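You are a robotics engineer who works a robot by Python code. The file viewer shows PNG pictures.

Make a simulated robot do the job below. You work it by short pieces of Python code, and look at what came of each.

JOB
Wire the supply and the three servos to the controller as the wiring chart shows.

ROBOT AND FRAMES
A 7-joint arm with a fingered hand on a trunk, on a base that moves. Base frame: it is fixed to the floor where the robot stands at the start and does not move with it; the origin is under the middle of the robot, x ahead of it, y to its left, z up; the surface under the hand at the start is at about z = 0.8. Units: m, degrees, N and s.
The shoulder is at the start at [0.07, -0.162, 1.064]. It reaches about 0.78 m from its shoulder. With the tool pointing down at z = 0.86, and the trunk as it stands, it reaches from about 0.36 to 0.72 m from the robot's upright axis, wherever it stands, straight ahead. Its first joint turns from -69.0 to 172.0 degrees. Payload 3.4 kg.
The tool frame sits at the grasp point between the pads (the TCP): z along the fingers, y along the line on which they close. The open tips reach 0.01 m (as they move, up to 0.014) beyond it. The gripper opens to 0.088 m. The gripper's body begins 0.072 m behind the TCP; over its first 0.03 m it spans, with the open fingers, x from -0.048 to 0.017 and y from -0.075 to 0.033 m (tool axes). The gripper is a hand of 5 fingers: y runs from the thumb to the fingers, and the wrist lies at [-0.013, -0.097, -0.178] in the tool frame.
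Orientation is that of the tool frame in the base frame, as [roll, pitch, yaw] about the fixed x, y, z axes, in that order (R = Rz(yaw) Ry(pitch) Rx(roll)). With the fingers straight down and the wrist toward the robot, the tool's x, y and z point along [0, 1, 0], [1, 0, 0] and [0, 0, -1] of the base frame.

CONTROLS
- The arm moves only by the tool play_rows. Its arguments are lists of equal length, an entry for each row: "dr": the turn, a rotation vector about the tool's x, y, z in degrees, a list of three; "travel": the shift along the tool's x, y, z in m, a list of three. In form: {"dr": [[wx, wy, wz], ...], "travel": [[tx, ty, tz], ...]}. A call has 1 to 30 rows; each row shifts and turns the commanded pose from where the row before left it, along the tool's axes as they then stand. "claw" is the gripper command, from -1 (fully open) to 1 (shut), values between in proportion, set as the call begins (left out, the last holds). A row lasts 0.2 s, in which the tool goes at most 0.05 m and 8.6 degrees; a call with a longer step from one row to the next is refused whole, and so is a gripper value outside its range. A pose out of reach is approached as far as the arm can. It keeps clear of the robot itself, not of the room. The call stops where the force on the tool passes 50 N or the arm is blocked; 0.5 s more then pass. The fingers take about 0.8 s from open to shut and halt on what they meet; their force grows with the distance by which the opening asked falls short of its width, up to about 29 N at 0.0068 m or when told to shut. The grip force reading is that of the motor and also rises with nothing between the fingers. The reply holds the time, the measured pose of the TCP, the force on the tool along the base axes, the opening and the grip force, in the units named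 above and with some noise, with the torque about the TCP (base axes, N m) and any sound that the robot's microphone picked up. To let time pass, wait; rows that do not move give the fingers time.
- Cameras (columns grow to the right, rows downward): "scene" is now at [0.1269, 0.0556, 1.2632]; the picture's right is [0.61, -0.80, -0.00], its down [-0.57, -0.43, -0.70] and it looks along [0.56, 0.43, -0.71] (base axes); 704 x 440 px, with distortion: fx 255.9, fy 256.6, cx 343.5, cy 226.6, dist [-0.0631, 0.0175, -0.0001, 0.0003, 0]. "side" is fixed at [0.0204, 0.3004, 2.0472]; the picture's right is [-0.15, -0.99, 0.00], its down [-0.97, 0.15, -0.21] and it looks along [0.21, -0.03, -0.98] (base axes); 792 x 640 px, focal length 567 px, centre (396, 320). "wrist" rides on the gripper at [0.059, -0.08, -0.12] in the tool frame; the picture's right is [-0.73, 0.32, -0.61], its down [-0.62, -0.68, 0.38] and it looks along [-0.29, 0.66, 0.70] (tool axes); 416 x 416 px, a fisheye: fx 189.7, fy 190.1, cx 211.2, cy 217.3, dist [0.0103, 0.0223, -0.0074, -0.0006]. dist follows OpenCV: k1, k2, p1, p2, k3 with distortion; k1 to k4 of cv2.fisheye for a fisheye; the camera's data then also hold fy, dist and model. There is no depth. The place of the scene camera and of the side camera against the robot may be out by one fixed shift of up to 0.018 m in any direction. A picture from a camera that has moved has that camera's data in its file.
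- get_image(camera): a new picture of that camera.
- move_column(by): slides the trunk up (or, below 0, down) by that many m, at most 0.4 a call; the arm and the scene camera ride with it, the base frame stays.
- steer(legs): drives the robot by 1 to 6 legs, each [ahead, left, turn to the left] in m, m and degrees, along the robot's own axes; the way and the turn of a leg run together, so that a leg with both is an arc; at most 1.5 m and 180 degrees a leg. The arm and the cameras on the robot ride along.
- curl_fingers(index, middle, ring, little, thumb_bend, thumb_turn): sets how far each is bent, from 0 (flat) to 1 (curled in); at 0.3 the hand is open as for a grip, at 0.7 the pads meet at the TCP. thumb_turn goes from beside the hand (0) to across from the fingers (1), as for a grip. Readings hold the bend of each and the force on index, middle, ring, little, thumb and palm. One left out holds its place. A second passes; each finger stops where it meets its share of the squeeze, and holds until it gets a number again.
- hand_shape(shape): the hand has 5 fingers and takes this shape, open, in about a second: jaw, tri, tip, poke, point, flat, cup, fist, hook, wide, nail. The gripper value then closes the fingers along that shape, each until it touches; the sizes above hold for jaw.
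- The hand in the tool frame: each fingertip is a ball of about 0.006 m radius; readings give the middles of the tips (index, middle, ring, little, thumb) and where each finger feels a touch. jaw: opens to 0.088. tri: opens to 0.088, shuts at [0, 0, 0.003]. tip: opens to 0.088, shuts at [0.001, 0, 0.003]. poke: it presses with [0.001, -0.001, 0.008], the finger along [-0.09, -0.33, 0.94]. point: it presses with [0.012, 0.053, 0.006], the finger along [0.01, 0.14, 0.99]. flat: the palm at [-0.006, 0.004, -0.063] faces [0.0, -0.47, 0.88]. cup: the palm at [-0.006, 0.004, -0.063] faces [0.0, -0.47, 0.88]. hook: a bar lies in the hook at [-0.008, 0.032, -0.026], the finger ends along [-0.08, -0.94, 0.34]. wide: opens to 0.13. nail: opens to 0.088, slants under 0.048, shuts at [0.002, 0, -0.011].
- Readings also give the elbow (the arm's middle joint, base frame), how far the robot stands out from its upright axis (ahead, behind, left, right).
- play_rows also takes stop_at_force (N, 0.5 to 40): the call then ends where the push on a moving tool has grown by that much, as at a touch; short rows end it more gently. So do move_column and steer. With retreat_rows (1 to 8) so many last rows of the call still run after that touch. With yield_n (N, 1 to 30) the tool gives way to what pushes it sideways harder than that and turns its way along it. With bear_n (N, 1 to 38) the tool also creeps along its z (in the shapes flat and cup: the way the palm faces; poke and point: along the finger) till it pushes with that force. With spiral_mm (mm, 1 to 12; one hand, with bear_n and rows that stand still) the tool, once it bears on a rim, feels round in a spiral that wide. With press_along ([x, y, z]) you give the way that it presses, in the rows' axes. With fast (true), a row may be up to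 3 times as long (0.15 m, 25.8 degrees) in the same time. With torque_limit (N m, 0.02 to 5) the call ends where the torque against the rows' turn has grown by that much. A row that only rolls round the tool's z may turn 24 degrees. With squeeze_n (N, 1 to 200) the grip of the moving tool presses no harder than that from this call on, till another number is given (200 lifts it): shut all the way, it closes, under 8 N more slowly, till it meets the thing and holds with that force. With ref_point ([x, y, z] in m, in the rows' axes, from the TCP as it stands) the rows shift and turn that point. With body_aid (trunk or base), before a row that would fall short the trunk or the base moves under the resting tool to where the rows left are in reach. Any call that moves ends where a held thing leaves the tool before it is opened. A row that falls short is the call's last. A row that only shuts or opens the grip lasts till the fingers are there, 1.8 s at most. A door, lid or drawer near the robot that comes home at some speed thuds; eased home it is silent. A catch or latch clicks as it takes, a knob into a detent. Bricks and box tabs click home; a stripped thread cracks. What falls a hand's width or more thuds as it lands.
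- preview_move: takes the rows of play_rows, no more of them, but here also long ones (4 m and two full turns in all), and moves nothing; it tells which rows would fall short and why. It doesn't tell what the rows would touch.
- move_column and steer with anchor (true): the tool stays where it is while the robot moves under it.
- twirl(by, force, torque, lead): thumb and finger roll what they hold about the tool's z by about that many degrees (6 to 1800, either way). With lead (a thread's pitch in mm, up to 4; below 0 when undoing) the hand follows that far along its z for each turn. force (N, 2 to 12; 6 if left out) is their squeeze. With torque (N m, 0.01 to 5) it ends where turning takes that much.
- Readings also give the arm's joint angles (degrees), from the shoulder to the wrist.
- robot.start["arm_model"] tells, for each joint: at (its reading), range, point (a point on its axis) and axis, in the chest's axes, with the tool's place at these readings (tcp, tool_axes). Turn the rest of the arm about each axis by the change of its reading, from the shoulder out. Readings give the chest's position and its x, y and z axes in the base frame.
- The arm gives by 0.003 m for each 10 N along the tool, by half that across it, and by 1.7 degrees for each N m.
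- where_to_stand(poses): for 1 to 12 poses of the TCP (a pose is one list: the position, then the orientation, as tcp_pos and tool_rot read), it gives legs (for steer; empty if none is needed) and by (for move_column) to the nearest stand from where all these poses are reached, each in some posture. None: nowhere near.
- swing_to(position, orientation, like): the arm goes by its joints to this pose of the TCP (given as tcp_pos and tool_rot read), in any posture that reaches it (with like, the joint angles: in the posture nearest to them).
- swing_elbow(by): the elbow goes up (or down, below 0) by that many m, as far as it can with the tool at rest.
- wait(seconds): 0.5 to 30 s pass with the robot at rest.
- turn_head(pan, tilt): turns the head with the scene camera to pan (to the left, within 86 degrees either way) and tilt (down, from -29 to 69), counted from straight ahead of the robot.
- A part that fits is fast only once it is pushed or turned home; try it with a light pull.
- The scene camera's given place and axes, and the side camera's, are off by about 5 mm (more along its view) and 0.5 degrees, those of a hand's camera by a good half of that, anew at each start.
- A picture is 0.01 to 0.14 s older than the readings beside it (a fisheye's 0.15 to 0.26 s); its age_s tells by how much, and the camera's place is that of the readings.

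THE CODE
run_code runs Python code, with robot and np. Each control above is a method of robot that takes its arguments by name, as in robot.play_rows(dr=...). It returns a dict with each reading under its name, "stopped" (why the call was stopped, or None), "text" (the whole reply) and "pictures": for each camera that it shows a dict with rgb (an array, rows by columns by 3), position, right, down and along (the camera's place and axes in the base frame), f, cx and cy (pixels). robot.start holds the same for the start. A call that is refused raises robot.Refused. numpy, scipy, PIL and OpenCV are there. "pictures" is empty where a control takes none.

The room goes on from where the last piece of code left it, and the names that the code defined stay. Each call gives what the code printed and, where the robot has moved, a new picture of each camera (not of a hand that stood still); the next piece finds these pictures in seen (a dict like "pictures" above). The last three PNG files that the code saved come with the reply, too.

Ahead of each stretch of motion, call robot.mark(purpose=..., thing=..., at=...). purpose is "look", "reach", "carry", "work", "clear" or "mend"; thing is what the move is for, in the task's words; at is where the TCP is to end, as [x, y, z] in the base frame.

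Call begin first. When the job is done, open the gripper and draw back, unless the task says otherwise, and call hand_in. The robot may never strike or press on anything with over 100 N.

Request:
begin()

```text
The code runs in /workdir/runs/start0.
clock: 0.0
tcp_pos: [0.4572, -0.3018, 0.9686]
tool_rot: [180.0, 0.0, 90.0]
wrist_force: [-1.3, -0.2, -0.9]
wrist_torque: [0.01, 0.02, 0.0]
width: 0.0874
finger_force: 0.1
shape: jaw
bend: [0.3, 0.3, 0.3, 0.3, 0.3, 0.97]
finger forces: [0.0, 0.1, 0.0, 0.0, 0.0, 0.1]
fingertips: [[0.0059, 0.0484, 0.002], [-0.0087, 0.0498, 0.0034], [-0.0231, 0.0497, -0.0006], [-0.0363, 0.0481, -0.0155], [0.0002, -0.0498, 0.0011]]
joint angles: [76.0, 77.6, -56.0, 120.0, 73.3, -81.0, 40.5]
elbow: [0.1574, -0.4609, 1.0582]
trunk travel left (down, up): [-0.55, 0.39]
robot x, y, heading: [-0.002, -0.0005, 0.2]
stands out: [0.521, 0.261, 0.261, 0.53]
chest position: [0.0005, -0.0021, 1.0632]
chest axes: [[1.0, 0.0, -0.0003], [0.0, 1.0, 0.0022], [0.0003, -0.0022, 1.0]]
head pan, tilt: [37.3, 45.3]
at 0 s; pictures: scene, wrist, side
```

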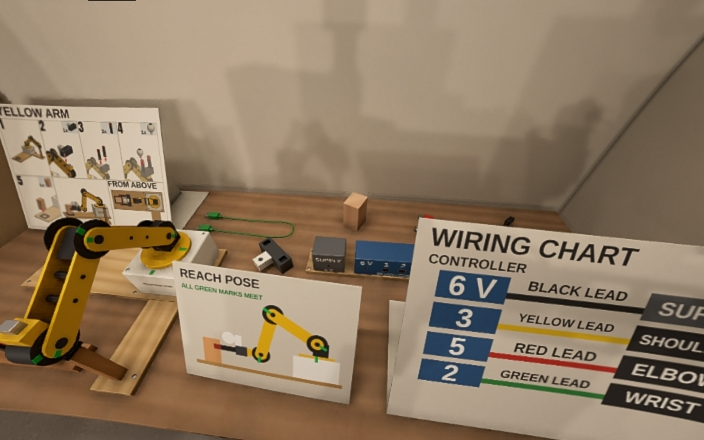

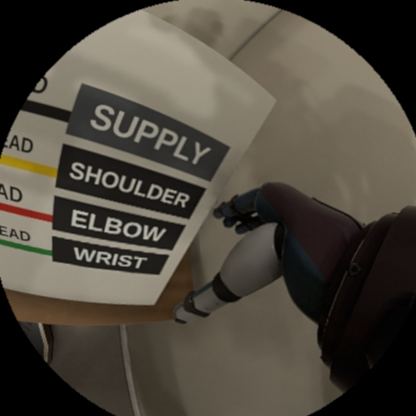

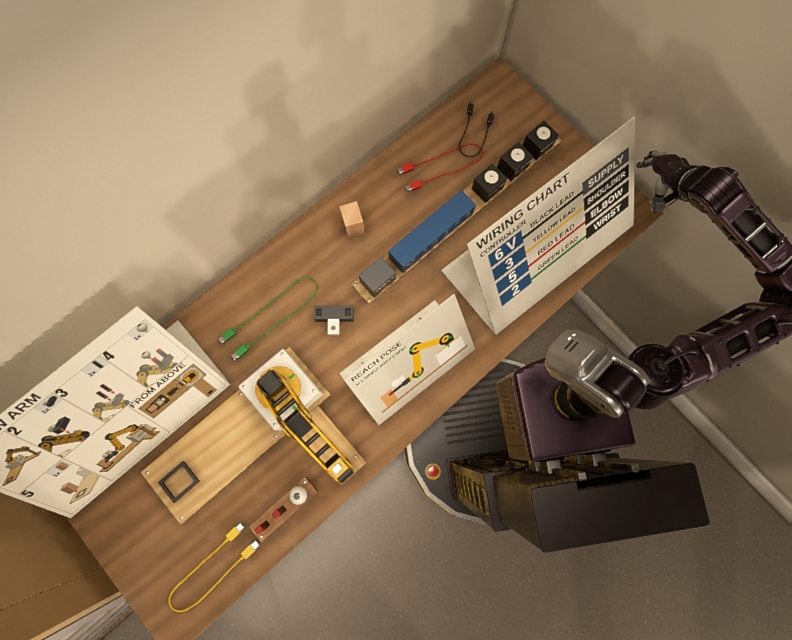

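```python
import cv2, json
from PIL import Image
print(robot.start.keys())
for k,v in robot.start['pictures'].items():
    print(k,{a:(b if a!='rgb' else b.shape) for a,b in v.items()})
print(robot.start['arm_model'])
def save(name,rgb,box=None,s=1):
    im=Image.fromarray(rgb)
    if box: im=im.crop(box)
    im=im.resize((int(im.width*s),int(im.height*s)),Image.LANCZOS)
    im.save(name)
P0=robot.start['pictures']
save('a.png',P0['side']['rgb'],(330,70,620,330),4)
save('b.png',P0['scene']['rgb'],(180,170,540,310),4)
save('c.png',P0['side']['rgb'],(130,250,400,630),3)
```

```text
dict_keys(['stopped', 'text', 'clock', 'tcp_pos', 'tool_rot', 'wrist_force', 'wrist_torque', 'width', 'finger_force', 'shape', 'bend', 'finger forces', 'fingertips', 'joint angles', 'elbow', 'trunk travel left (down, up)', 'robot x, y, heading', 'stands out', 'chest position', 'chest axes', 'head pan, tilt', 'pictures', 'arm_model'])
scene {'position': array([0.1269, 0.0556, 1.2632]), 'right': array([ 0.6064, -0.7951, -0.0019]), 'down': array([-0.5651, -0.4293, -0.7045]), 'along': array([ 0.5593,  0.4283, -0.7097]), 'f': 255.9, 'cx': 343.5, 'cy': 226.6, 'fy': 256.6, 'dist': array([-0.0631,  0.0175, -0.0001,  0.0003,  0.    ]), 'model': 'radial', 'age_s': 0.112, 'rgb': (440, 704, 3)}
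wrist {'position': array([ 0.378 , -0.2435,  1.0883]), 'right': array([ 0.3217, -0.7271,  0.6065]), 'down': array([-0.6811, -0.6227, -0.3853]), 'along': array([ 0.6578, -0.2891, -0.6956]), 'f': 189.7, 'cx': 211.2, 'cy': 217.3, 'fy': 190.1, 'dist': array([ 0.0103,  0.0223, -0.0074, -0.0006]), 'model': 'fisheye', 'age_s': 0.195, 'rgb': (416, 416, 3)}
side {'position': array([0.0204, 0.3004, 2.0472]), 'right': array([-0.1525, -0.9883,  0.    ]), 'down': array([-0.9662,  0.1491, -0.2102]), 'along': array([ 0.2078, -0.032 , -0.9777]), 'f': 566.8, 'cx': 396.0, 'cy': 320.0, 'age_s': 0.138, 'rgb': (640, 792, 3)}
{'at': [76.04, 77.58, -56.03, 120.0, 73.29, -81.03, 40.51], 'range': [[-66.0, 170.0], [-23.0, 147.0], [-147.0, 147.0], [2.0, 144.0], [-164.0, 164.0], [-81.0, 81.0], [-172.0, 172.0]], 'point': [[0.0697, -0.0928, 0.0002], [0.0697, -0.1593, 0.0004], [0.089, -0.2499, -0.0042], [0.1604, -0.456, -0.0051], [0.2366, -0.4238, 0.0258], [0.3596, -0.3095, 0.0835], [0.3927, -0.3097, 0.0396]], 'axis': [[0.0, -1.0, 0.0022], [-0.2409, -0.0021, -0.9705], [0.2087, -0.9767, -0.0497], [-0.3298, -0.1181, 0.9366], [0.693, 0.6435, 0.3252], [0.5192, -0.7583, 0.3942], [0.6022, -0.0027, -0.7983]], 'slides': [False, False, False, False, False, False, False], 'tcp': [0.4566, -0.2976, -0.0943], 'tool_axes': [[-0.0007, 1.0, -0.004], [1.0, 0.0007, 0.0005], [0.0005, -0.004, -1.0]]}
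at 0 s; pictures: a.png, b.png, c.png
```

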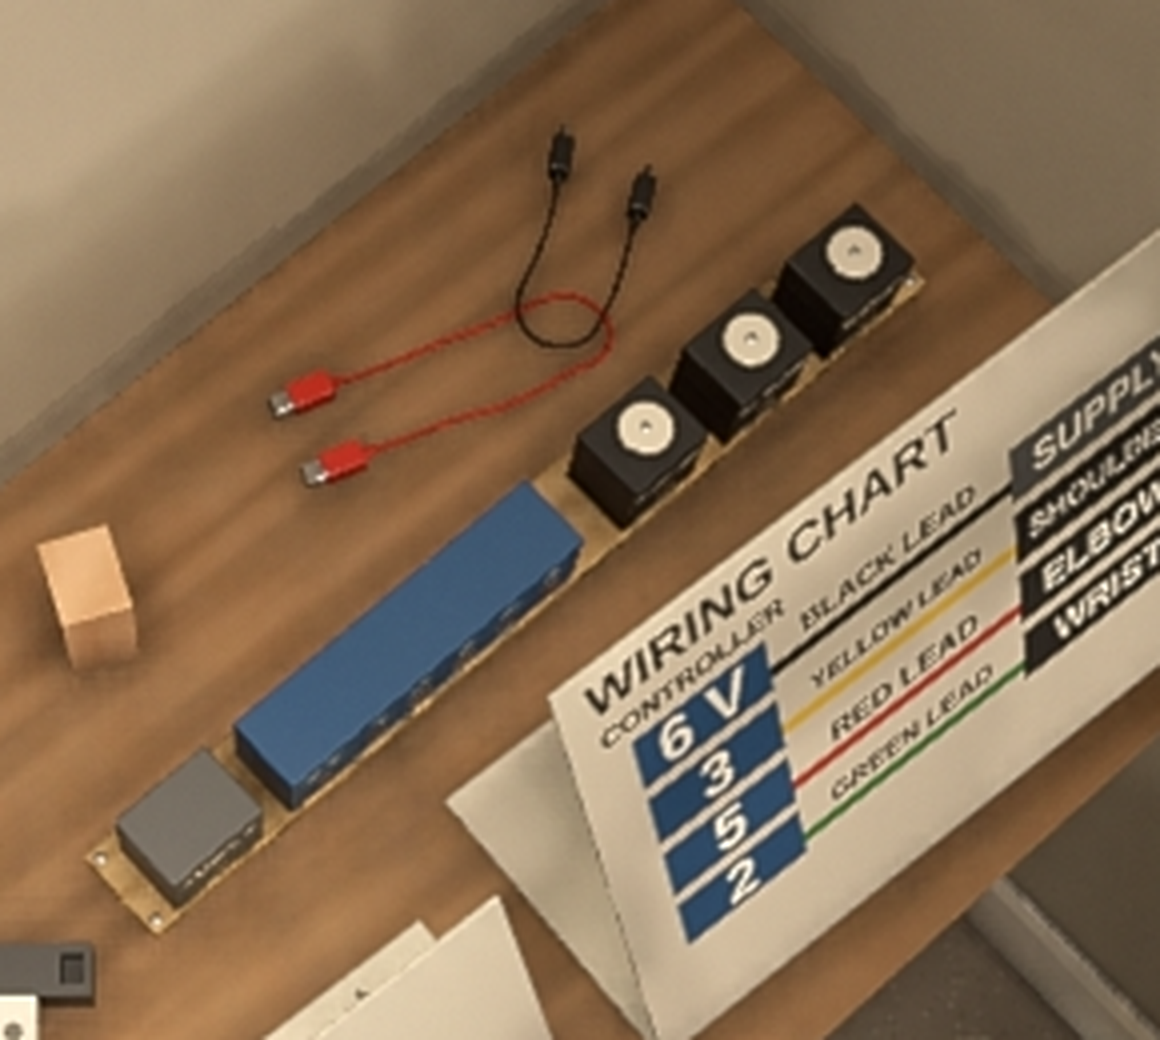

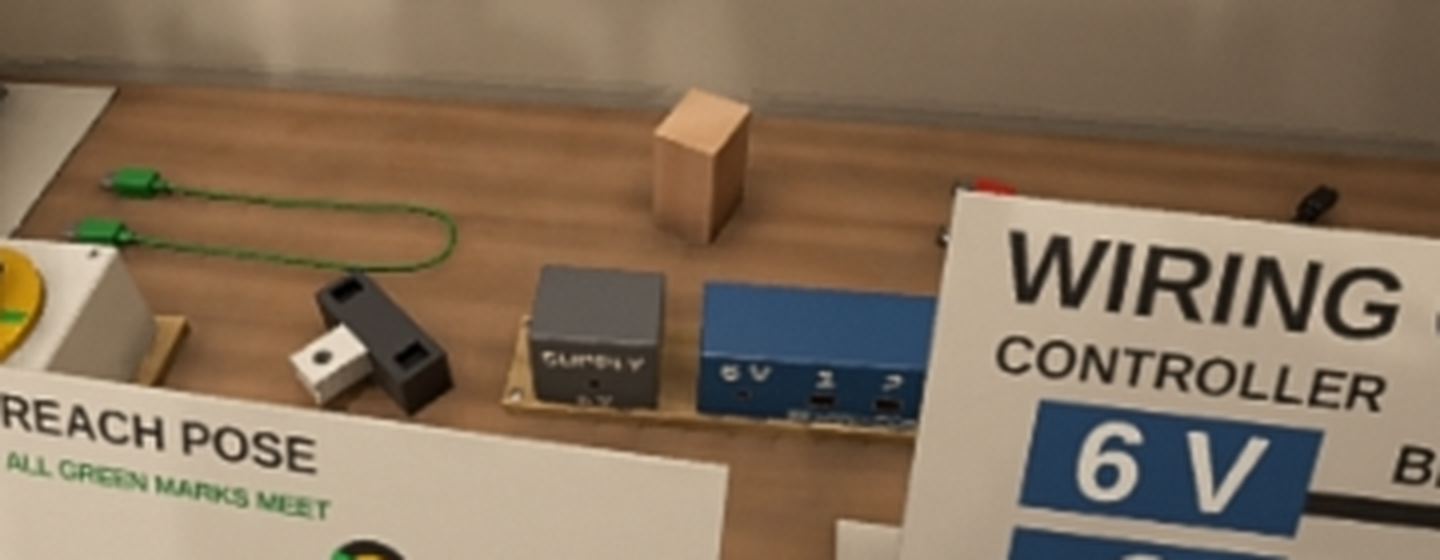

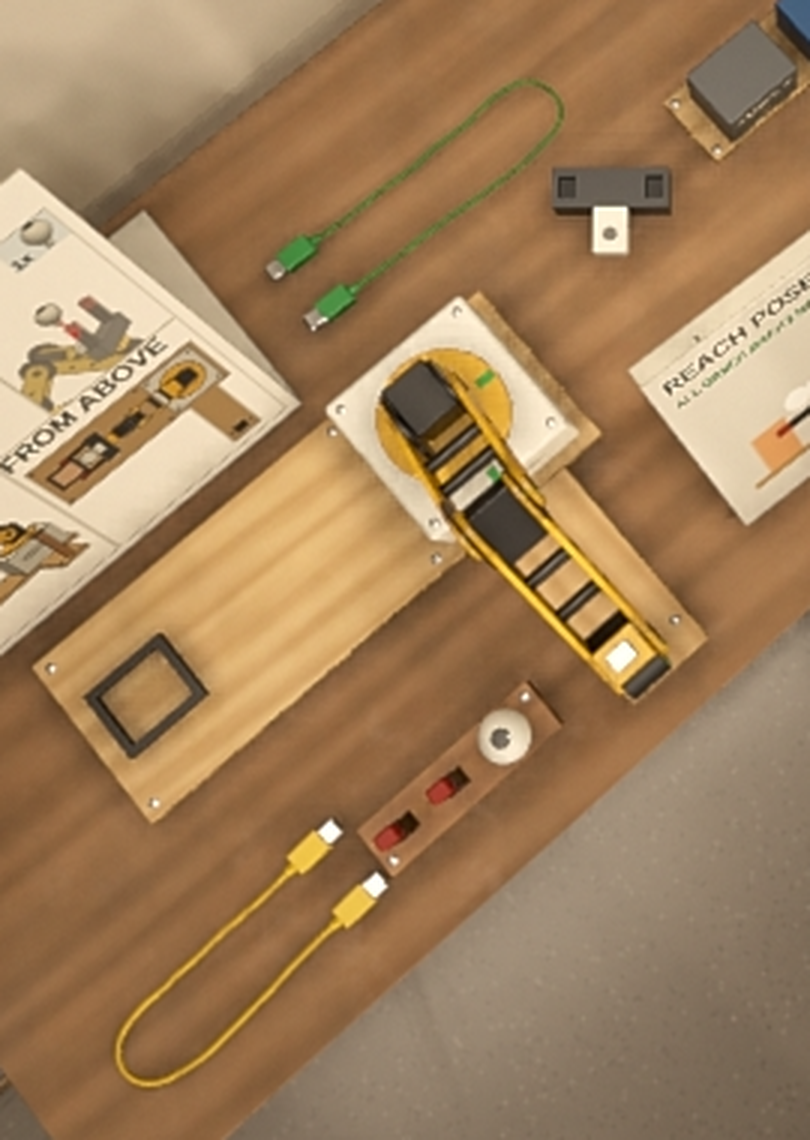

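```python
from scipy.spatial.transform import Rotation as Rot
np.set_printoptions(precision=4,suppress=True,linewidth=160)
def Kmat(c): return np.array([[c['f'],0,c['cx']],[0,c.get('fy',c['f']),c['cy']],[0,0,1.]])
def Rc(c): return np.array([c['right'],c['down'],c['along']])
def ray(c,u,v):
    p=np.array([[[u,v]]],float)
    if c.get('model')=='fisheye':
        x=(u-c['cx'])/c['f']; y=(v-c['cy'])/c['fy']; td=np.hypot(x,y); k=c['dist']; t=td
        for i in range(30):
            t=t-(t*(1+k[0]*t**2+k[1]*t**4+k[2]*t**6+k[3]*t**8)-td)/(1+3*k[0]*t**2+5*k[1]*t**4+7*k[2]*t**6+9*k[3]*t**8)
        d=np.array([np.sin(t)*x/max(td,1e-9),np.sin(t)*y/max(td,1e-9),np.cos(t)])
    elif 'dist' in c:
        q=cv2.undistortPointsIter(p,Kmat(c),np.array(c['dist']),None,None,(3,100,1e-9))[0,0]; d=np.array([q[0],q[1],1])
    else: d=np.array([(u-c['cx'])/c['f'],(v-c['cy'])/c['f'],1])
    d=Rc(c).T@d
    return d/np.linalg.norm(d)
def proj(c,P):
    P=np.atleast_2d(P); q=(P-c['position'])@Rc(c).T
    if c.get('model')=='fisheye':
        r=np.hypot(q[:,0],q[:,1]); t=np.arctan2(r,q[:,2]); k=c['dist']
        td=t*(1+k[0]*t**2+k[1]*t**4+k[2]*t**6+k[3]*t**8)
        x=td*q[:,0]/np.maximum(r,1e-9); y=td*q[:,1]/np.maximum(r,1e-9)
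    else:
        x=q[:,0]/q[:,2]; y=q[:,1]/q[:,2]
        if 'dist' in c:
            k1,k2,p1,p2,k3=c['dist']; r2=x*x+y*y; f=1+k1*r2+k2*r2**2+k3*r2**3
            x,y=x*f+2*p1*x*y+p2*(r2+2*x*x), y*f+p1*(r2+2*y*y)+2*p2*x*y
    return np.stack([c['f']*x+c['cx'],c.get('fy',c['f'])*y+c['cy']],1)
def onz(c,u,v,z):
    d=ray(c,u,v); return c['position']+d*(z-c['position'][2])/d[2]
def tri(obs):
    A=np.zeros((3,3)); b=np.zeros(3)
    for c,u,v in obs:
        d=ray(c,u,v); M=np.eye(3)-np.outer(d,d); A+=M; b+=M@c['position']
    p=np.linalg.solve(A,b)
    return p,[np.linalg.norm(np.cross(ray(c,u,v),p-c['position'])) for c,u,v in obs]
sd=P0['side']; sc=P0['scene']
A=lambda x,y:(330+x/4-0.5,70+y/4-0.5)
B=lambda x,y:(180+x/4-0.5,170+y/4-0.5)
C=lambda x,y:(130+x/3-0.5,250+y/3-0.5)
for n,a,b in [('supply top FL',A(172,877),B(530,339)),('supply top FR',A(263,815),B(661,345)),('supply top BL',A(117,822),B(543,266)),('supply top BR',A(205,747),B(664,274)),
  ('ctl top FL',A(290,780),B(702,354)),('ctl top BL',A(235,724),B(705,284)),('board FL',A(158,933),B(502,405)),('chart top L',A(551,696),B(958,193)),
  ('green1',C(297,253),B(138,182)),('green2',C(335,302),B(100,232)),('reach top L',C(630,368),(173,262)),('reach top R',A(497,897),B(727,466)),('reach bot L',C(745,523),(187,373)),('chart bot L',(495,334),(386,413)),('chart back L',A(446,801),B(837,520)),
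  ('block top',A(38,545),B(697,88))]:
    print(n,*tri([(sd,*a),(sc,*b)]))
```

```text
supply top FL [0.3472 0.3022 0.8588] [np.float64(0.0022173971685840186), np.float64(0.0022173971685842367)]
supply top FR [0.3767 0.2463 0.8638] [np.float64(0.002045192466990293), np.float64(0.002045192466990384)]
supply top BL [0.3825 0.3265 0.8651] [np.float64(0.00024262663812485555), np.float64(0.00024262663812492786)]
supply top BR [0.418  0.273  0.8633] [np.float64(0.00024121594234574077), np.float64(0.00024121594234554974)]
ctl top FL [0.3944 0.23   0.8536] [np.float64(0.001304405486660712), np.float64(0.0013044054866605589)]
ctl top BL [0.4305 0.2548 0.8567] [np.float64(0.0005802430284351074), np.float64(0.0005802430284350926)]
board FL [0.3305 0.3143 0.8094] [np.float64(0.0014505330350875892), np.float64(0.0014505330350875283)]
chart top L [0.3522 0.1171 1.0596] [np.float64(0.00013129117169927515), np.float64(0.0001312911716993513)]
green1 [0.3103 0.6329 0.8075] [np.float64(0.0007174101653797607), np.float64(0.000717410165379754)]
green2 [0.2682 0.6081 0.8098] [np.float64(4.4669036956659604e-05), np.float64(4.466903695665465e-05)]
reach top L [0.1575 0.3865 0.9713] [np.float64(0.007549927191699579), np.float64(0.007549927191699537)]
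reach top R [0.2828 0.1458 0.9742] [np.float64(0.00035637549014647704), np.float64(0.00035637549014658833)]
reach bot L [0.0625 0.3329 0.8042] [np.float64(0.0015983797830319106), np.float64(0.0015983797830319481)]
chart bot L [0.2198 0.0439 0.791 ] [np.float64(0.0016323428457063495), np.float64(0.0016323428457063961)]
chart back L [0.3871 0.1394 0.7951] [np.float64(0.0007015501916935429), np.float64(0.0007015501916936479)]
block top [0.5466 0.3463 0.8724] [np.float64(0.0015218493474517057), np.float64(0.001521849347451694)]
at 0 s; pictures: none, as the robot has not moved
```

```python
a=onz(sd,*A(290,780),0.857); b=onz(sd,*A(583,540),0.857); print(a,b,np.degrees(np.arctan2(*(b-a)[1::-1])),np.linalg.norm(b-a))
a=onz(sd,*A(158,933),0.806); b=onz(sd,*A(924,288),0.806); print(a,b,np.degrees(np.arctan2(*(b-a)[1::-1])),np.linalg.norm(b-a))
a=onz(sd,200,630,0.8); b=onz(sd,655,225,0.8); print(a,b,np.degrees(np.arctan2(*(b-a)[1::-1])),np.linalg.norm(b-a))
TH=np.radians(-57.0)
U=np.array([np.cos(TH),np.sin(TH),0]); W=np.array([-np.sin(TH),np.cos(TH),0]); Z=np.array([0,0,1.])
RT=np.stack([U,W,Z],1)
def T2B(p): return np.asarray(p,float)@RT.T
def B2T(p): return np.asarray(p,float)@RT
def ortho(c,u0,u1,w0,w1,z,res,name=None,grid=0.05):
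    us=np.arange(u0,u1,res); ws=np.arange(w1,w0,-res)
    uu,ww=np.meshgrid(us,ws); P=T2B(np.stack([uu.ravel(),ww.ravel(),np.full(uu.size,z)],1))
    q=proj(c,P).astype(np.float32)
    im=cv2.remap(c['rgb'],q[:,0].reshape(uu.shape),q[:,1].reshape(uu.shape),cv2.INTER_CUBIC)
    if grid:
        for g in np.arange(np.ceil(u0/grid)*grid,u1,grid):
            x=int(round((g-u0)/res)); cv2.line(im,(x,0),(x,8),(0,255,255),1); cv2.putText(im,'%.2f'%g,(x-14,20),0,0.35,(0,255,255),1)
            for h in np.arange(np.ceil(w0/grid)*grid,w1,grid):
                y=int(round((w1-h)/res)); cv2.circle(im,(x,y),1,(0,255,255),-1)
        for h in np.arange(np.ceil(w0/grid)*grid,w1,grid):
            y=int(round((w1-h)/res)); cv2.putText(im,'%.2f'%h,(2,y+4),0,0.35,(0,255,255),1)
    if name: Image.fromarray(im).save(name)
    return im
ortho(sd,-1.1,0.8,-0.35,0.85,0.8,0.00125,'a.png',0.1);
```

```text
[0.3944 0.2294 0.857 ] [0.5085 0.0451 0.857 ] -58.267373440600835 0.21679793927474975
[0.3328 0.3139 0.806 ] [ 0.6574 -0.1977  0.806 ] -57.600951269686725 0.6058753599549764
[-0.2854  0.747   0.8   ] [ 0.4175 -0.3726  0.8   ] -57.88170487468899 1.3220167746523968
at 0 s; pictures: a.png
```

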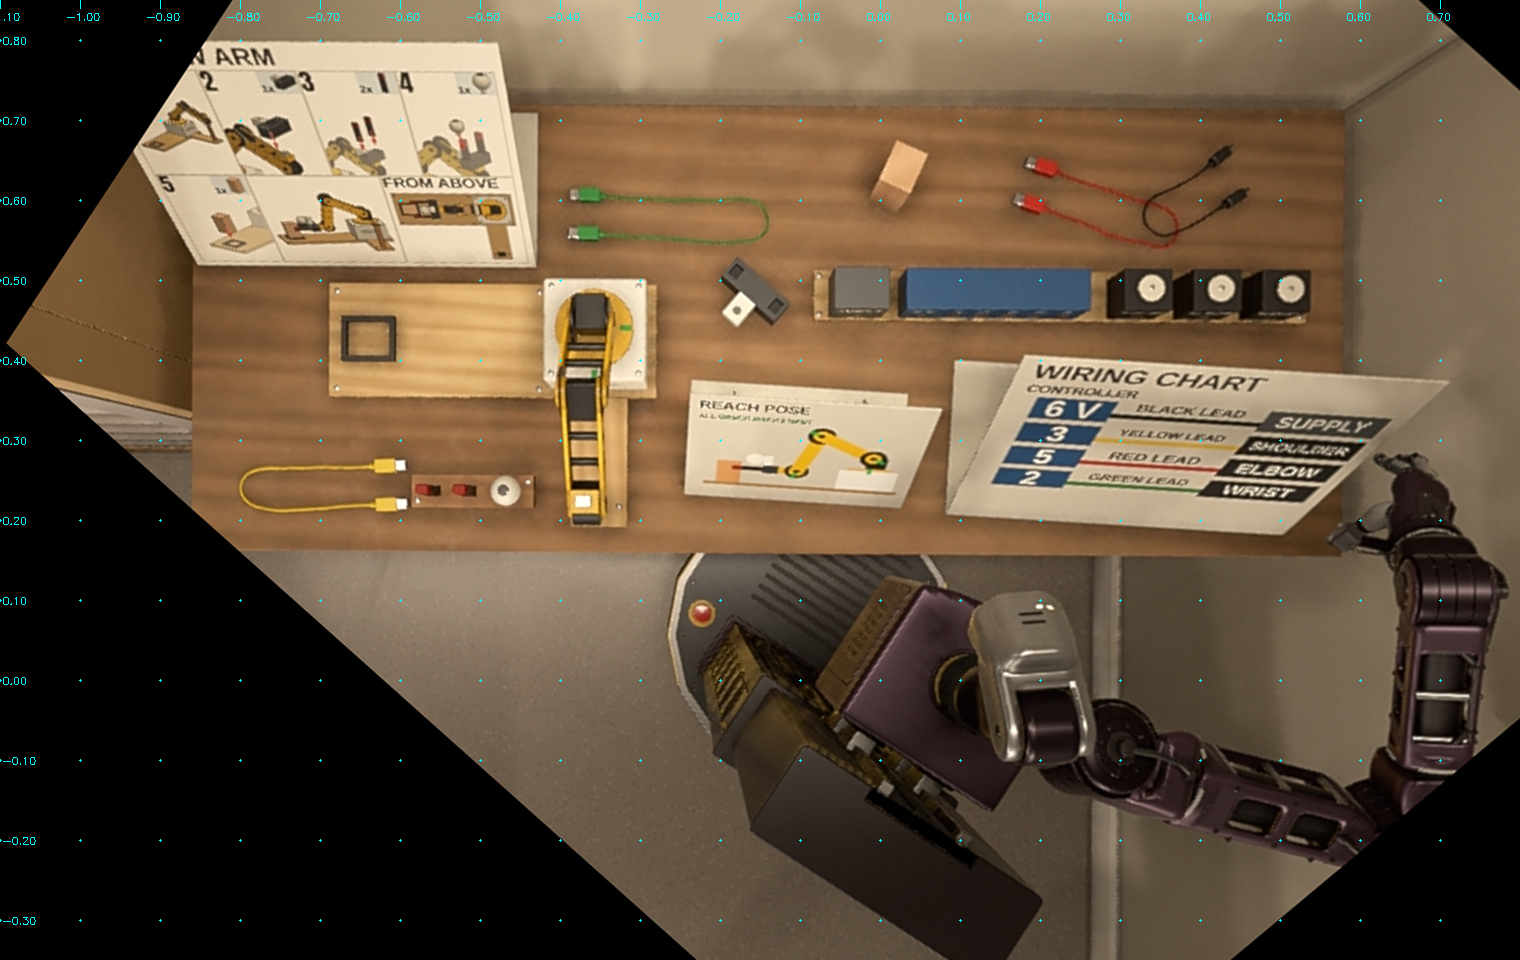

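```python
def grab(cam,n=1):
    ims=[]
    for i in range(n):
        r=robot.get_image(camera=cam); c=r['pictures'][cam]; ims.append(c['rgb'].astype(float))
    c=dict(c); c['rgb']=np.clip(np.mean(ims,0)+.5,0,255).astype(np.uint8); return c
sc0=grab('scene',6); sd0=grab('side',6); wr0=grab('wrist',4)
def crop(c,box,s,name,gam=1.0,ticks=10):
    x0,y0,x1,y1=box
    im=c['rgb'][y0:y1,x0:x1]
    im=(255*(im/255.)**gam).astype(np.uint8)
    im=cv2.resize(im,None,fx=s,fy=s,interpolation=cv2.INTER_CUBIC)
    if ticks:
        for x in range(int(np.ceil(x0/ticks))*ticks,x1,ticks):
            X=int((x-x0+.5)*s); cv2.line(im,(X,0),(X,6),(0,255,255),1); cv2.putText(im,str(x),(X-10,16),0,0.33,(0,255,255),1)
        for y in range(int(np.ceil(y0/ticks))*ticks,y1,ticks):
            Y=int((y-y0+.5)*s); cv2.line(im,(0,Y),(6,Y),(0,255,255),1); cv2.putText(im,str(y),(8,Y+4),0,0.33,(0,255,255),1)
    if name: Image.fromarray(im).save(name)
    return im
crop(sc0,(300,228,425,288),12,'a.png',0.7)
crop(sd0,(390,95,570,215),8,'b.png',0.7)
im=np.hstack([crop(sd0,(210,315,260,370),12,None,1),crop(sd0,(218,515,268,570),12,None,1.5)]); Image.fromarray(im).save('c.png')
print(robot.get_image(camera='wrist')['clock'])
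```

```text
Traceback (most recent call last):
  File "code4", line 23, in <module>
    print(robot.get_image(camera='wrist')['clock'])
          ~~~~~~~~~~~~~~~~~~~~~~~~~~~~~~~^^^^^^^^^
KeyError: 'clock'
at 0 s; pictures: a.png, b.png, c.png
```

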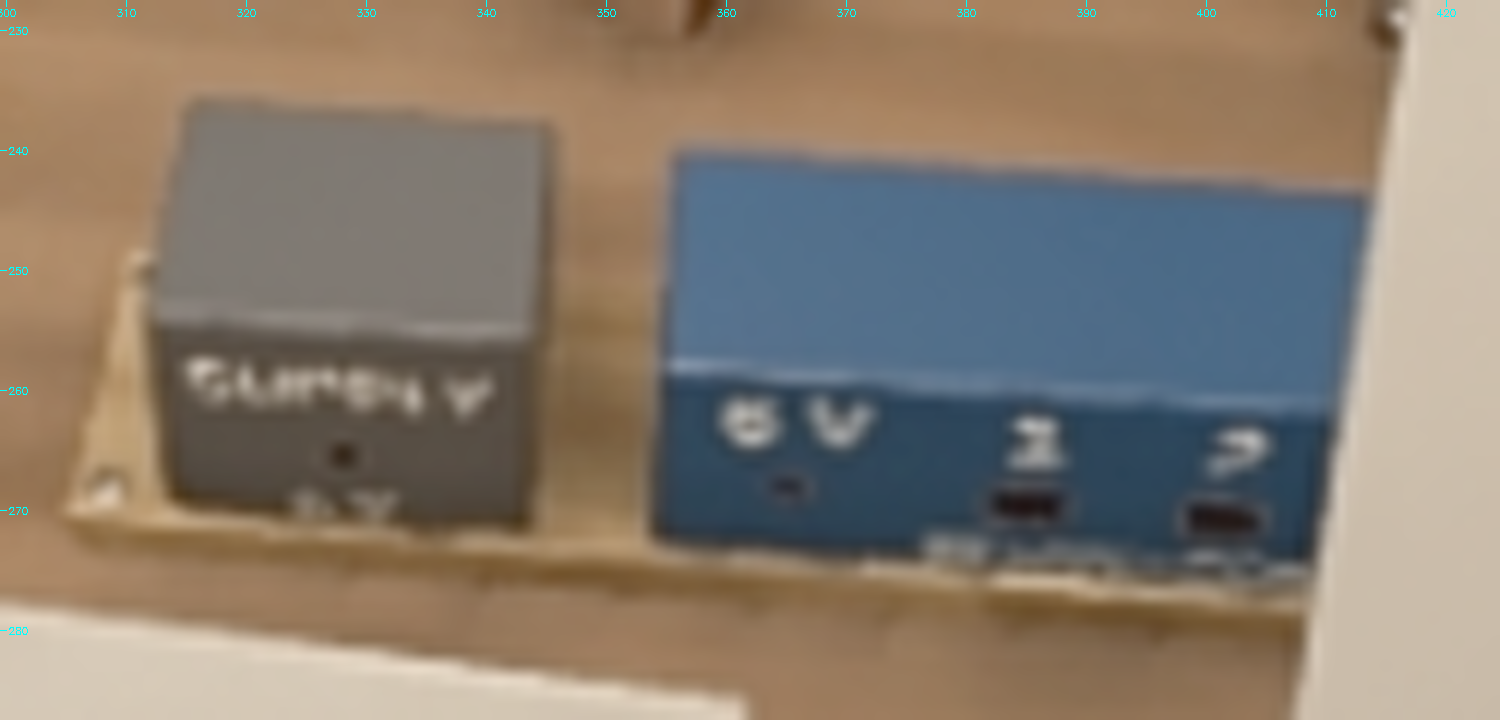

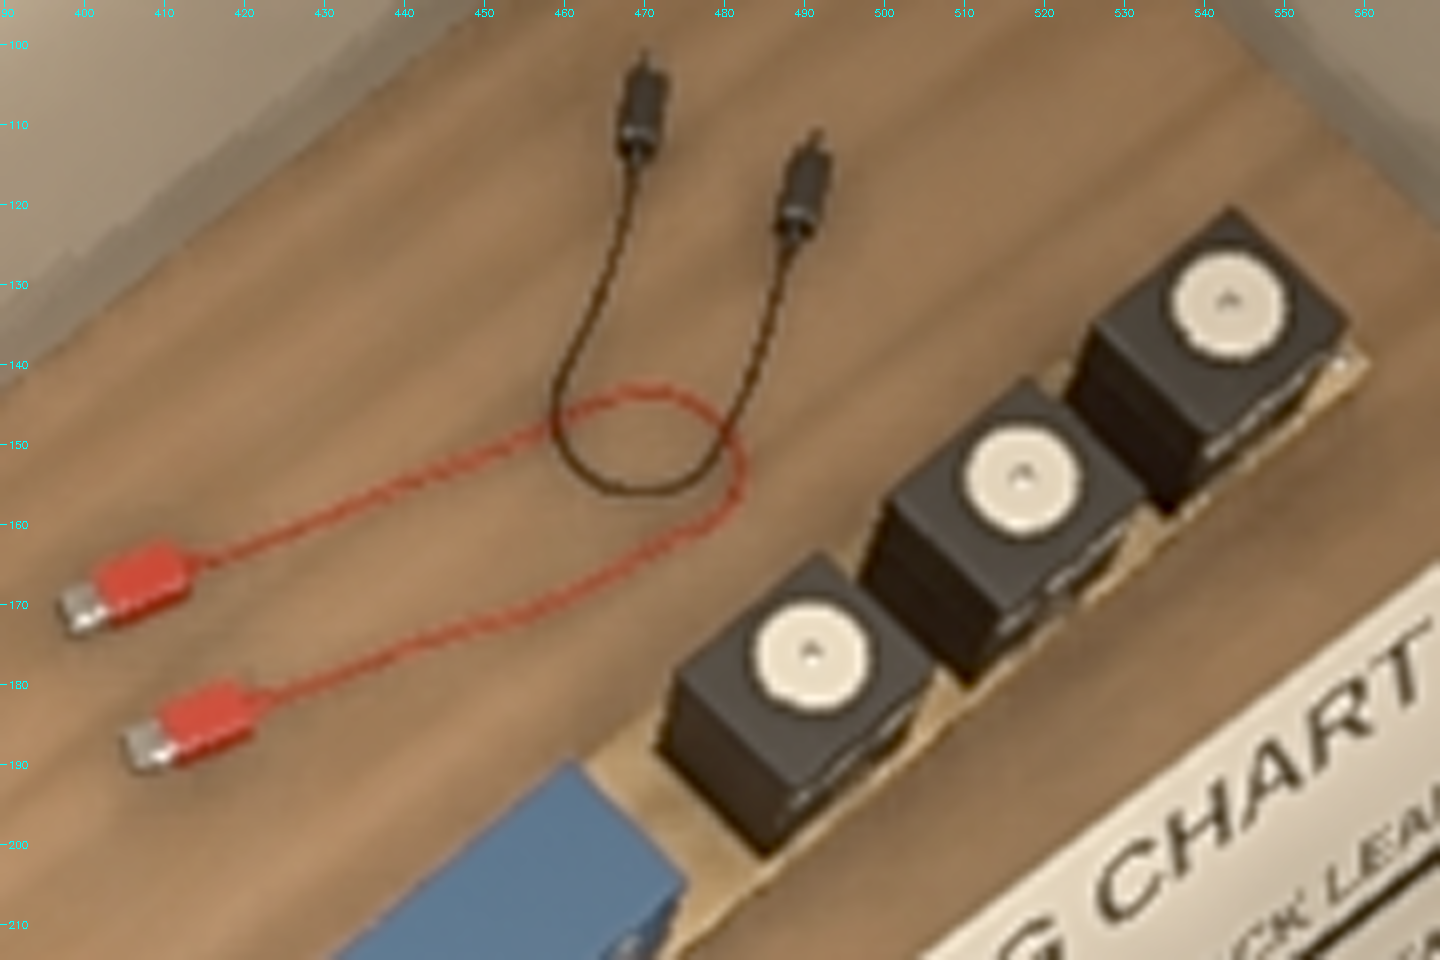

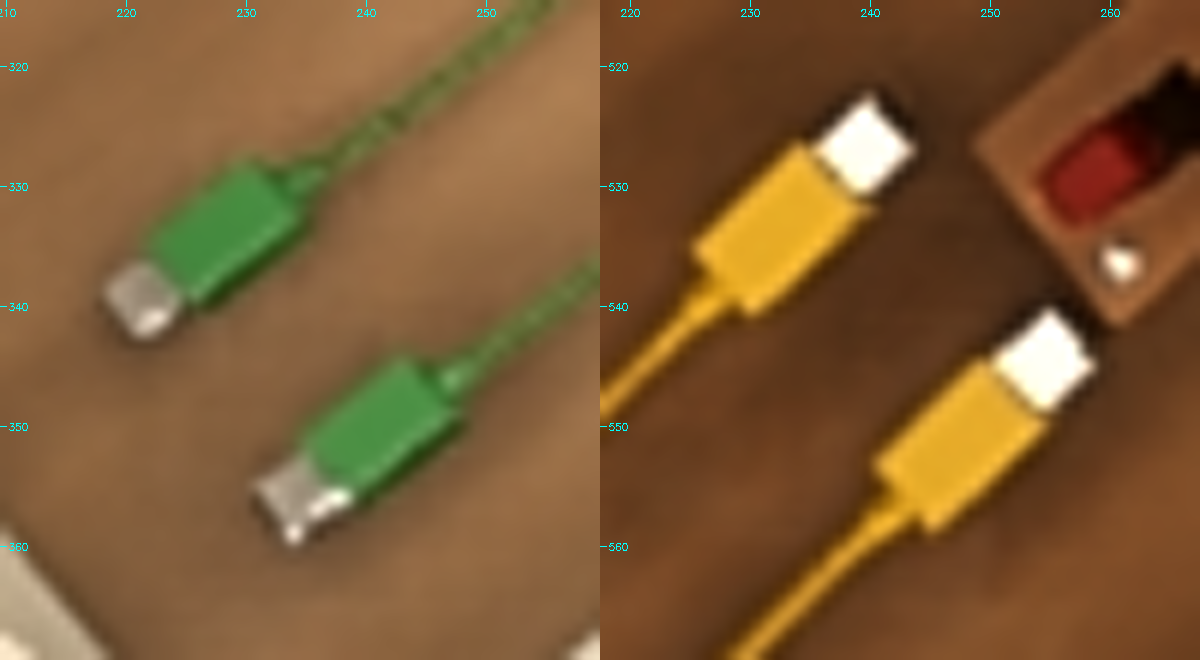

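```python
TH=np.radians(-57.7)
U=np.array([np.cos(TH),np.sin(TH),0]); W=np.array([-np.sin(TH),np.cos(TH),0]); RT=np.stack([U,W,Z],1)
def onw(c,u,v,w):
    d=B2T(ray(c,u,v)); p=B2T(c['position']); return p+d*(w-p[1])/d[1]
def tz(c,u,v,z): return B2T(onz(c,u,v,z))
print('cams',B2T(sd0['position']),B2T(sc0['position']))
for n,uv in [('sup bot L',(313.3,269.5)),('sup bot R',(343.6,271.5)),('ctl bot L',(353.7,272.6)),('ctl bot mid',(408,276))]: print(n,tz(sc0,*uv,0.806))
for n,uv in [('sup sock',(328,265.3)),('6V',(365.1,268)),('1',(385,269.6)),('2',(401.3,270.8)),('sup top L',(312,254.4)),('sup top R',(344.7,255.6)),('ctl top L',(354.8,258.2))]: print(n,onw(sc0,*uv,0.456))
for n,uv in [('servo1 bot FL',(485,201.7)),('servo2',(510.7,180.5)),('servo3',(535.5,159)),('ctl',(403,271.5))]: print(n,tz(sd0,*uv,0.806))
print('chart', [tz(sd0,*uv,z) for uv,z in [((467.3,243.5),1.06),((635,116.5),1.06),((441,270),0.8),((494.5,334),0.8),((633,226),0.8)]])
print('reach', [tz(sd0,*uv,z) for uv,z in [((339.5,372.5),.973),((454,294),.973),((378,424),0.8),((474,358),0.8),((435,300),0.8)]])
print('wall corner', [onw(sd0,*uv,0.735) for uv in [(502,55),(518,0)]], [onw(sc0,*uv,0.735) for uv in [(560,208),(703,35)]])
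print(tri([(sd0,510,28),(sc0,600,160)]))
crop(sd0,(430,0,700,240),5,'a.png',0.8,20)
crop(wr0,(0,0,416,416),3,'b.png',0.6,20);
```

```text
cams [-0.243   0.1778  2.0472] [0.0208 0.137  1.2632]
sup bot L [-0.0736  0.4534  0.806 ]
sup bot R [-0.0078  0.454   0.806 ]
ctl bot L [0.014 0.453 0.806]
ctl bot mid [0.1295 0.4539 0.806 ]
sup sock [-0.0411  0.456   0.8216]
6V [0.0374 0.456  0.8213]
1 [0.0791 0.456  0.8205]
2 [0.1132 0.456  0.8201]
sup top L [-0.0724  0.456   0.8549]
sup top R [-0.0057  0.456   0.8584]
ctl top L [0.0148 0.456  0.8522]
servo1 bot FL [0.2761 0.4558 0.806 ]
servo2 [0.3585 0.4552 0.806 ]
servo3 [0.4412 0.4566 0.806 ]
ctl [0.0187 0.4539 0.806 ]
chart [array([0.0893, 0.3601, 1.06  ]), array([0.5082, 0.3376, 1.06  ]), array([0.088 , 0.4006, 0.8   ]), array([0.0783, 0.211 , 0.8   ]), array([0.4975, 0.1858, 0.8   ])]
reach [array([-0.2393,  0.3456,  0.973 ]), array([0.0285, 0.3166, 0.973 ]), array([-0.2476,  0.232 ,  0.8   ]), array([0.0069, 0.2013, 0.8   ]), array([0.0303, 0.3569, 0.8   ])]
wall corner [array([0.606 , 0.735 , 0.7585]), array([0.6097, 0.735 , 0.9423])] [array([0.6016, 0.735 , 0.79  ]), array([0.6045, 0.735 , 1.1919])]
(array([ 0.8465, -0.0883,  0.9844]), [np.float64(0.012028739085002694), np.float64(0.012028739085002692)])
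at 0 s; pictures: a.png, b.png
```

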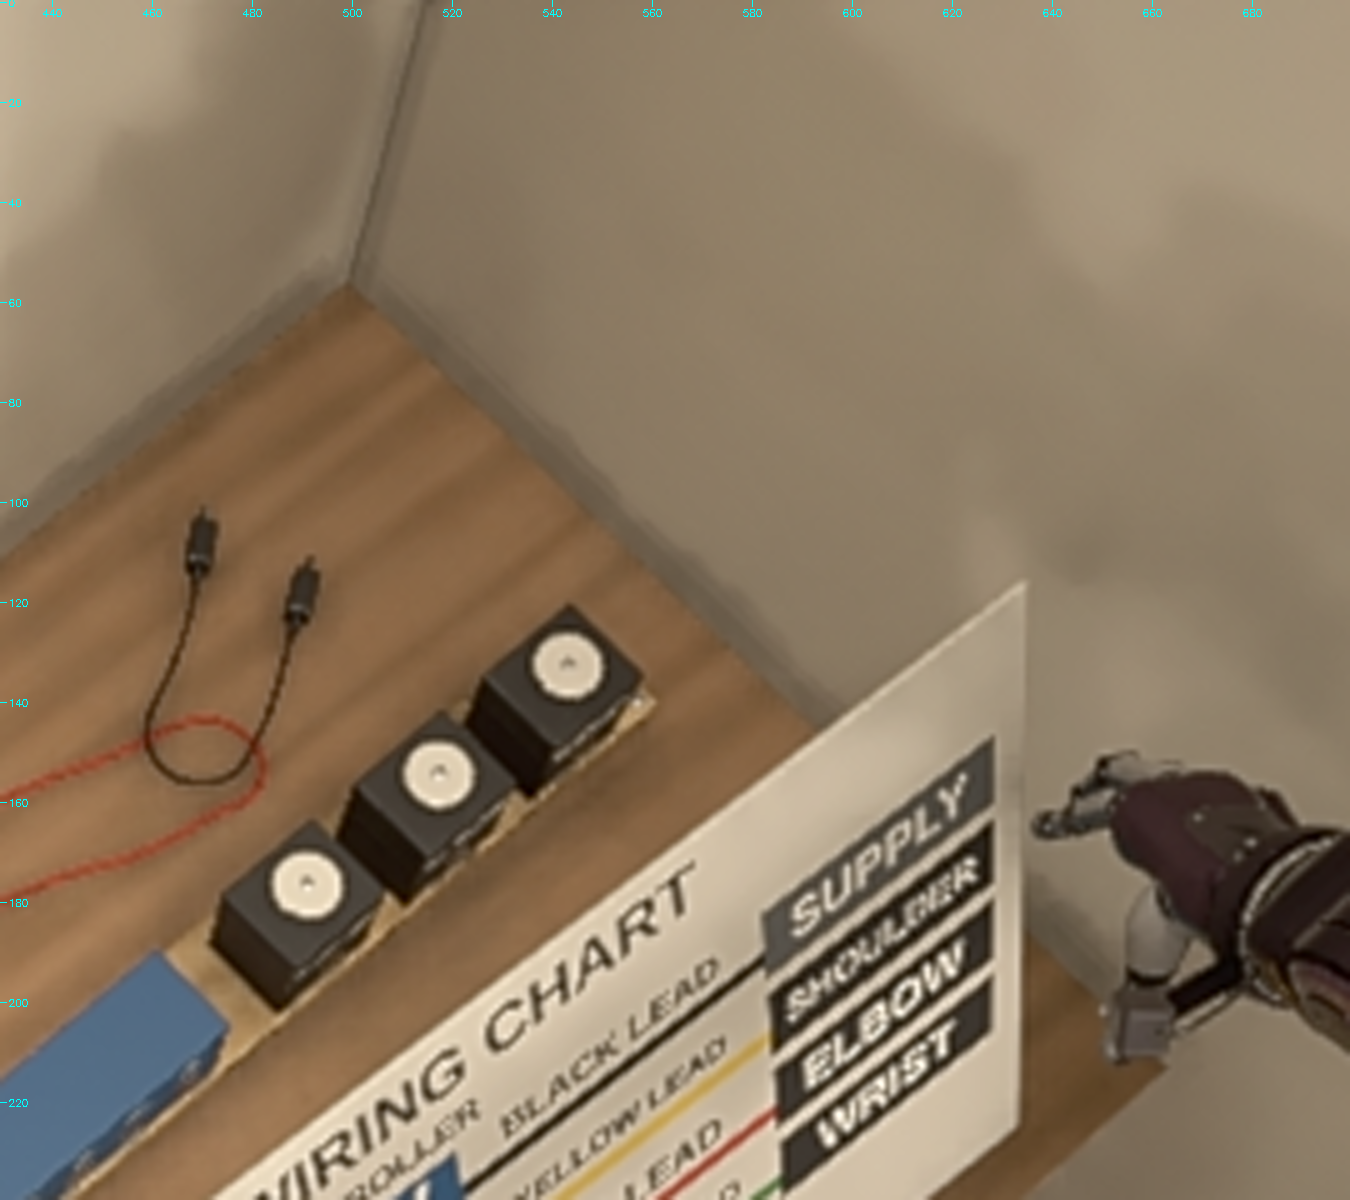

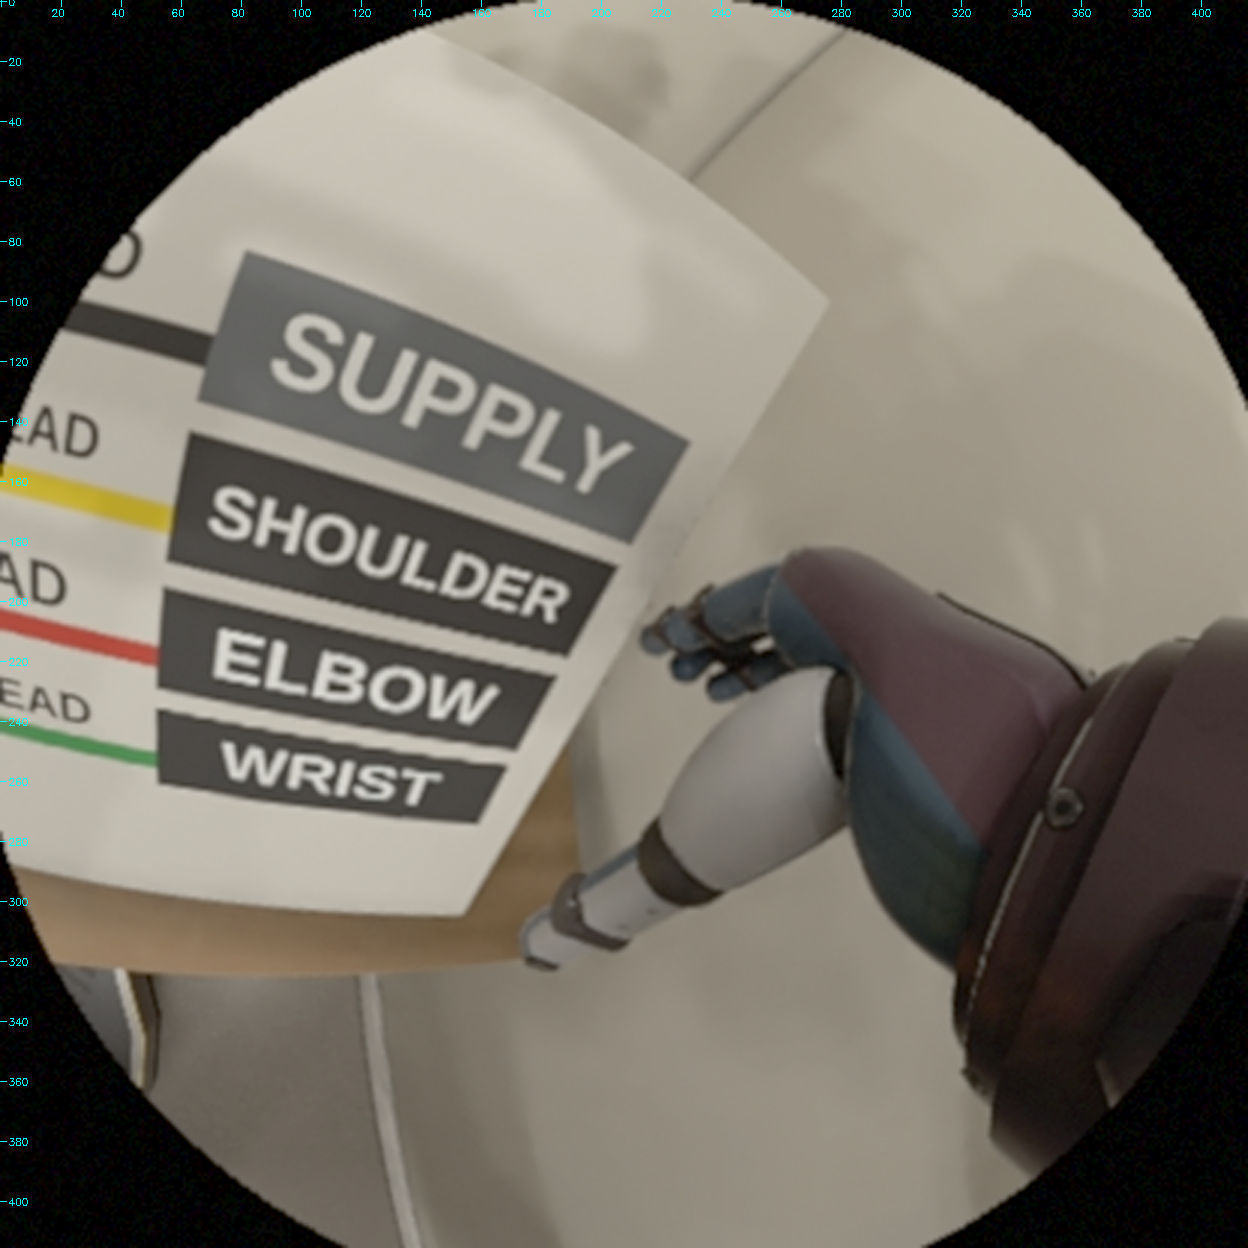

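```python
import time
AM=robot.start['arm_model']
q0=np.array(AM['at']); PT=np.array(AM['point']); AX=np.array(AM['axis']); AX=AX/np.linalg.norm(AX,axis=1)[:,None]
LIM=np.array(AM['range']); TCP0=np.array(AM['tcp']); R0=np.array(AM['tool_axes']).T
def rod(a,t):
    K=np.array([[0,-a[2],a[1]],[a[2],0,-a[0]],[-a[1],a[0],0]]); return np.eye(3)+np.sin(t)*K+(1-np.cos(t))*K@K
def closest(p1,a1,p2,a2):
    A_=np.stack([a1,-a2],1); s=np.linalg.lstsq(A_,p2-p1,rcond=None)[0]; return p1+s[0]*a1,p2+s[1]*a2
print('sh',closest(PT[0],AX[0],PT[1],AX[1]),closest(PT[2],AX[2],PT[1],AX[1]))
print('el',closest(PT[2],AX[2],PT[3],AX[3]),closest(PT[4],AX[4],PT[3],AX[3]))
print('wr',closest(PT[4],AX[4],PT[5],AX[5]),closest(PT[6],AX[6],PT[5],AX[5]))
SH=closest(PT[2],AX[2],PT[1],AX[1])[0]; EL=closest(PT[2],AX[2],PT[3],AX[3])[1]; WR=closest(PT[4],AX[4],PT[5],AX[5])[0]
print('wrist in tool',R0.T@(WR-TCP0),'j7 axis in tool',R0.T@AX[6], R0.T@(PT[6]-TCP0))
def fk(q):
    R=np.eye(3); t=np.zeros(3); Rs=[];ts=[]; ax=[];pt=[]
    for i in range(7):
        ax.append(R@AX[i]); pt.append(R@PT[i]+t)
        Ri=rod(AX[i],np.radians(q[i]-q0[i])); t=R@(PT[i]-Ri@PT[i])+t; R=R@Ri; Rs.append(R); ts.append(t)
    return dict(p=R@TCP0+t,R=R@R0,el=Rs[2]@EL+ts[2],wr=Rs[4]@WR+ts[4],sh=SH,ax=np.array(ax),pt=np.array(pt))
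print(np.linalg.norm(EL-SH),np.linalg.norm(WR-EL))
# heights of the yellow arm
for n,a,b in [('turret',(268,384),(169,236)),('knee',(300,425),(77,239)),('tip',(339,468),(12,327)),('white FR',(320,392),(192,262)),('white BR',(284,349),(208,234)),('ycard topR',(137,307),(157,108)),('T',(333,313),(274,254))]:
    p,e=tri([(sd0,*a),(sc0,*b)]); print(n,B2T(p),np.round(e,3))
print('edge',[tz(sd0,*uv,0.8) for uv in [(200,630),(400,453),(663,213.5),(499.5,57),(400,142)]])
crop(sc0,(0,180,300,420),4,'a.png',0.8,20);crop(sd0,(200,300,400,520),5,'b.png',0.8,20);
```

```text
sh (array([ 0.0697, -0.1593,  0.0003]), array([ 0.0697, -0.1593,  0.0003])) (array([ 0.0696, -0.1593,  0.0004]), array([ 0.0697, -0.1593,  0.0004]))
el (array([ 0.1341, -0.4611, -0.0149]), array([ 0.1604, -0.456 , -0.0051])) (array([ 0.1787, -0.4776, -0.0014]), array([ 0.1604, -0.456 , -0.0051]))
wr (array([ 0.3596, -0.3096,  0.0835]), array([ 0.3596, -0.3096,  0.0835])) (array([ 0.3596, -0.3096,  0.0835]), array([ 0.3596, -0.3095,  0.0835]))
wrist in tool [-0.0126 -0.0969 -0.1778] j7 axis in tool [0.0001 0.6018 0.7986] [-0.0126 -0.0638 -0.1339]
0.31030716579088835 0.26267221111085576
turret [-0.3608  0.4391  0.8958] [0.005 0.005]
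knee [-0.3506  0.3156  1.0246] [0.004 0.004]
tip [-0.3497  0.2116  1.    ] [0.001 0.001]
white FR [-0.2839  0.3677  0.8997] [0.018 0.018]
white BR [-0.2955  0.4736  0.8768] [0.001 0.001]
ycard topR [-0.4356  0.6592  1.0649] [0.001 0.001]
T [-0.1654  0.4806  0.8165] [0.001 0.001]
edge [array([-0.784 ,  0.1579,  0.8   ]), array([-0.2519,  0.1546,  0.8   ]), array([0.5731, 0.1612, 0.8   ]), array([0.57 , 0.717, 0.8  ]), array([0.2291, 0.7049, 0.8   ])]
at 0 s; pictures: a.png, b.png
```

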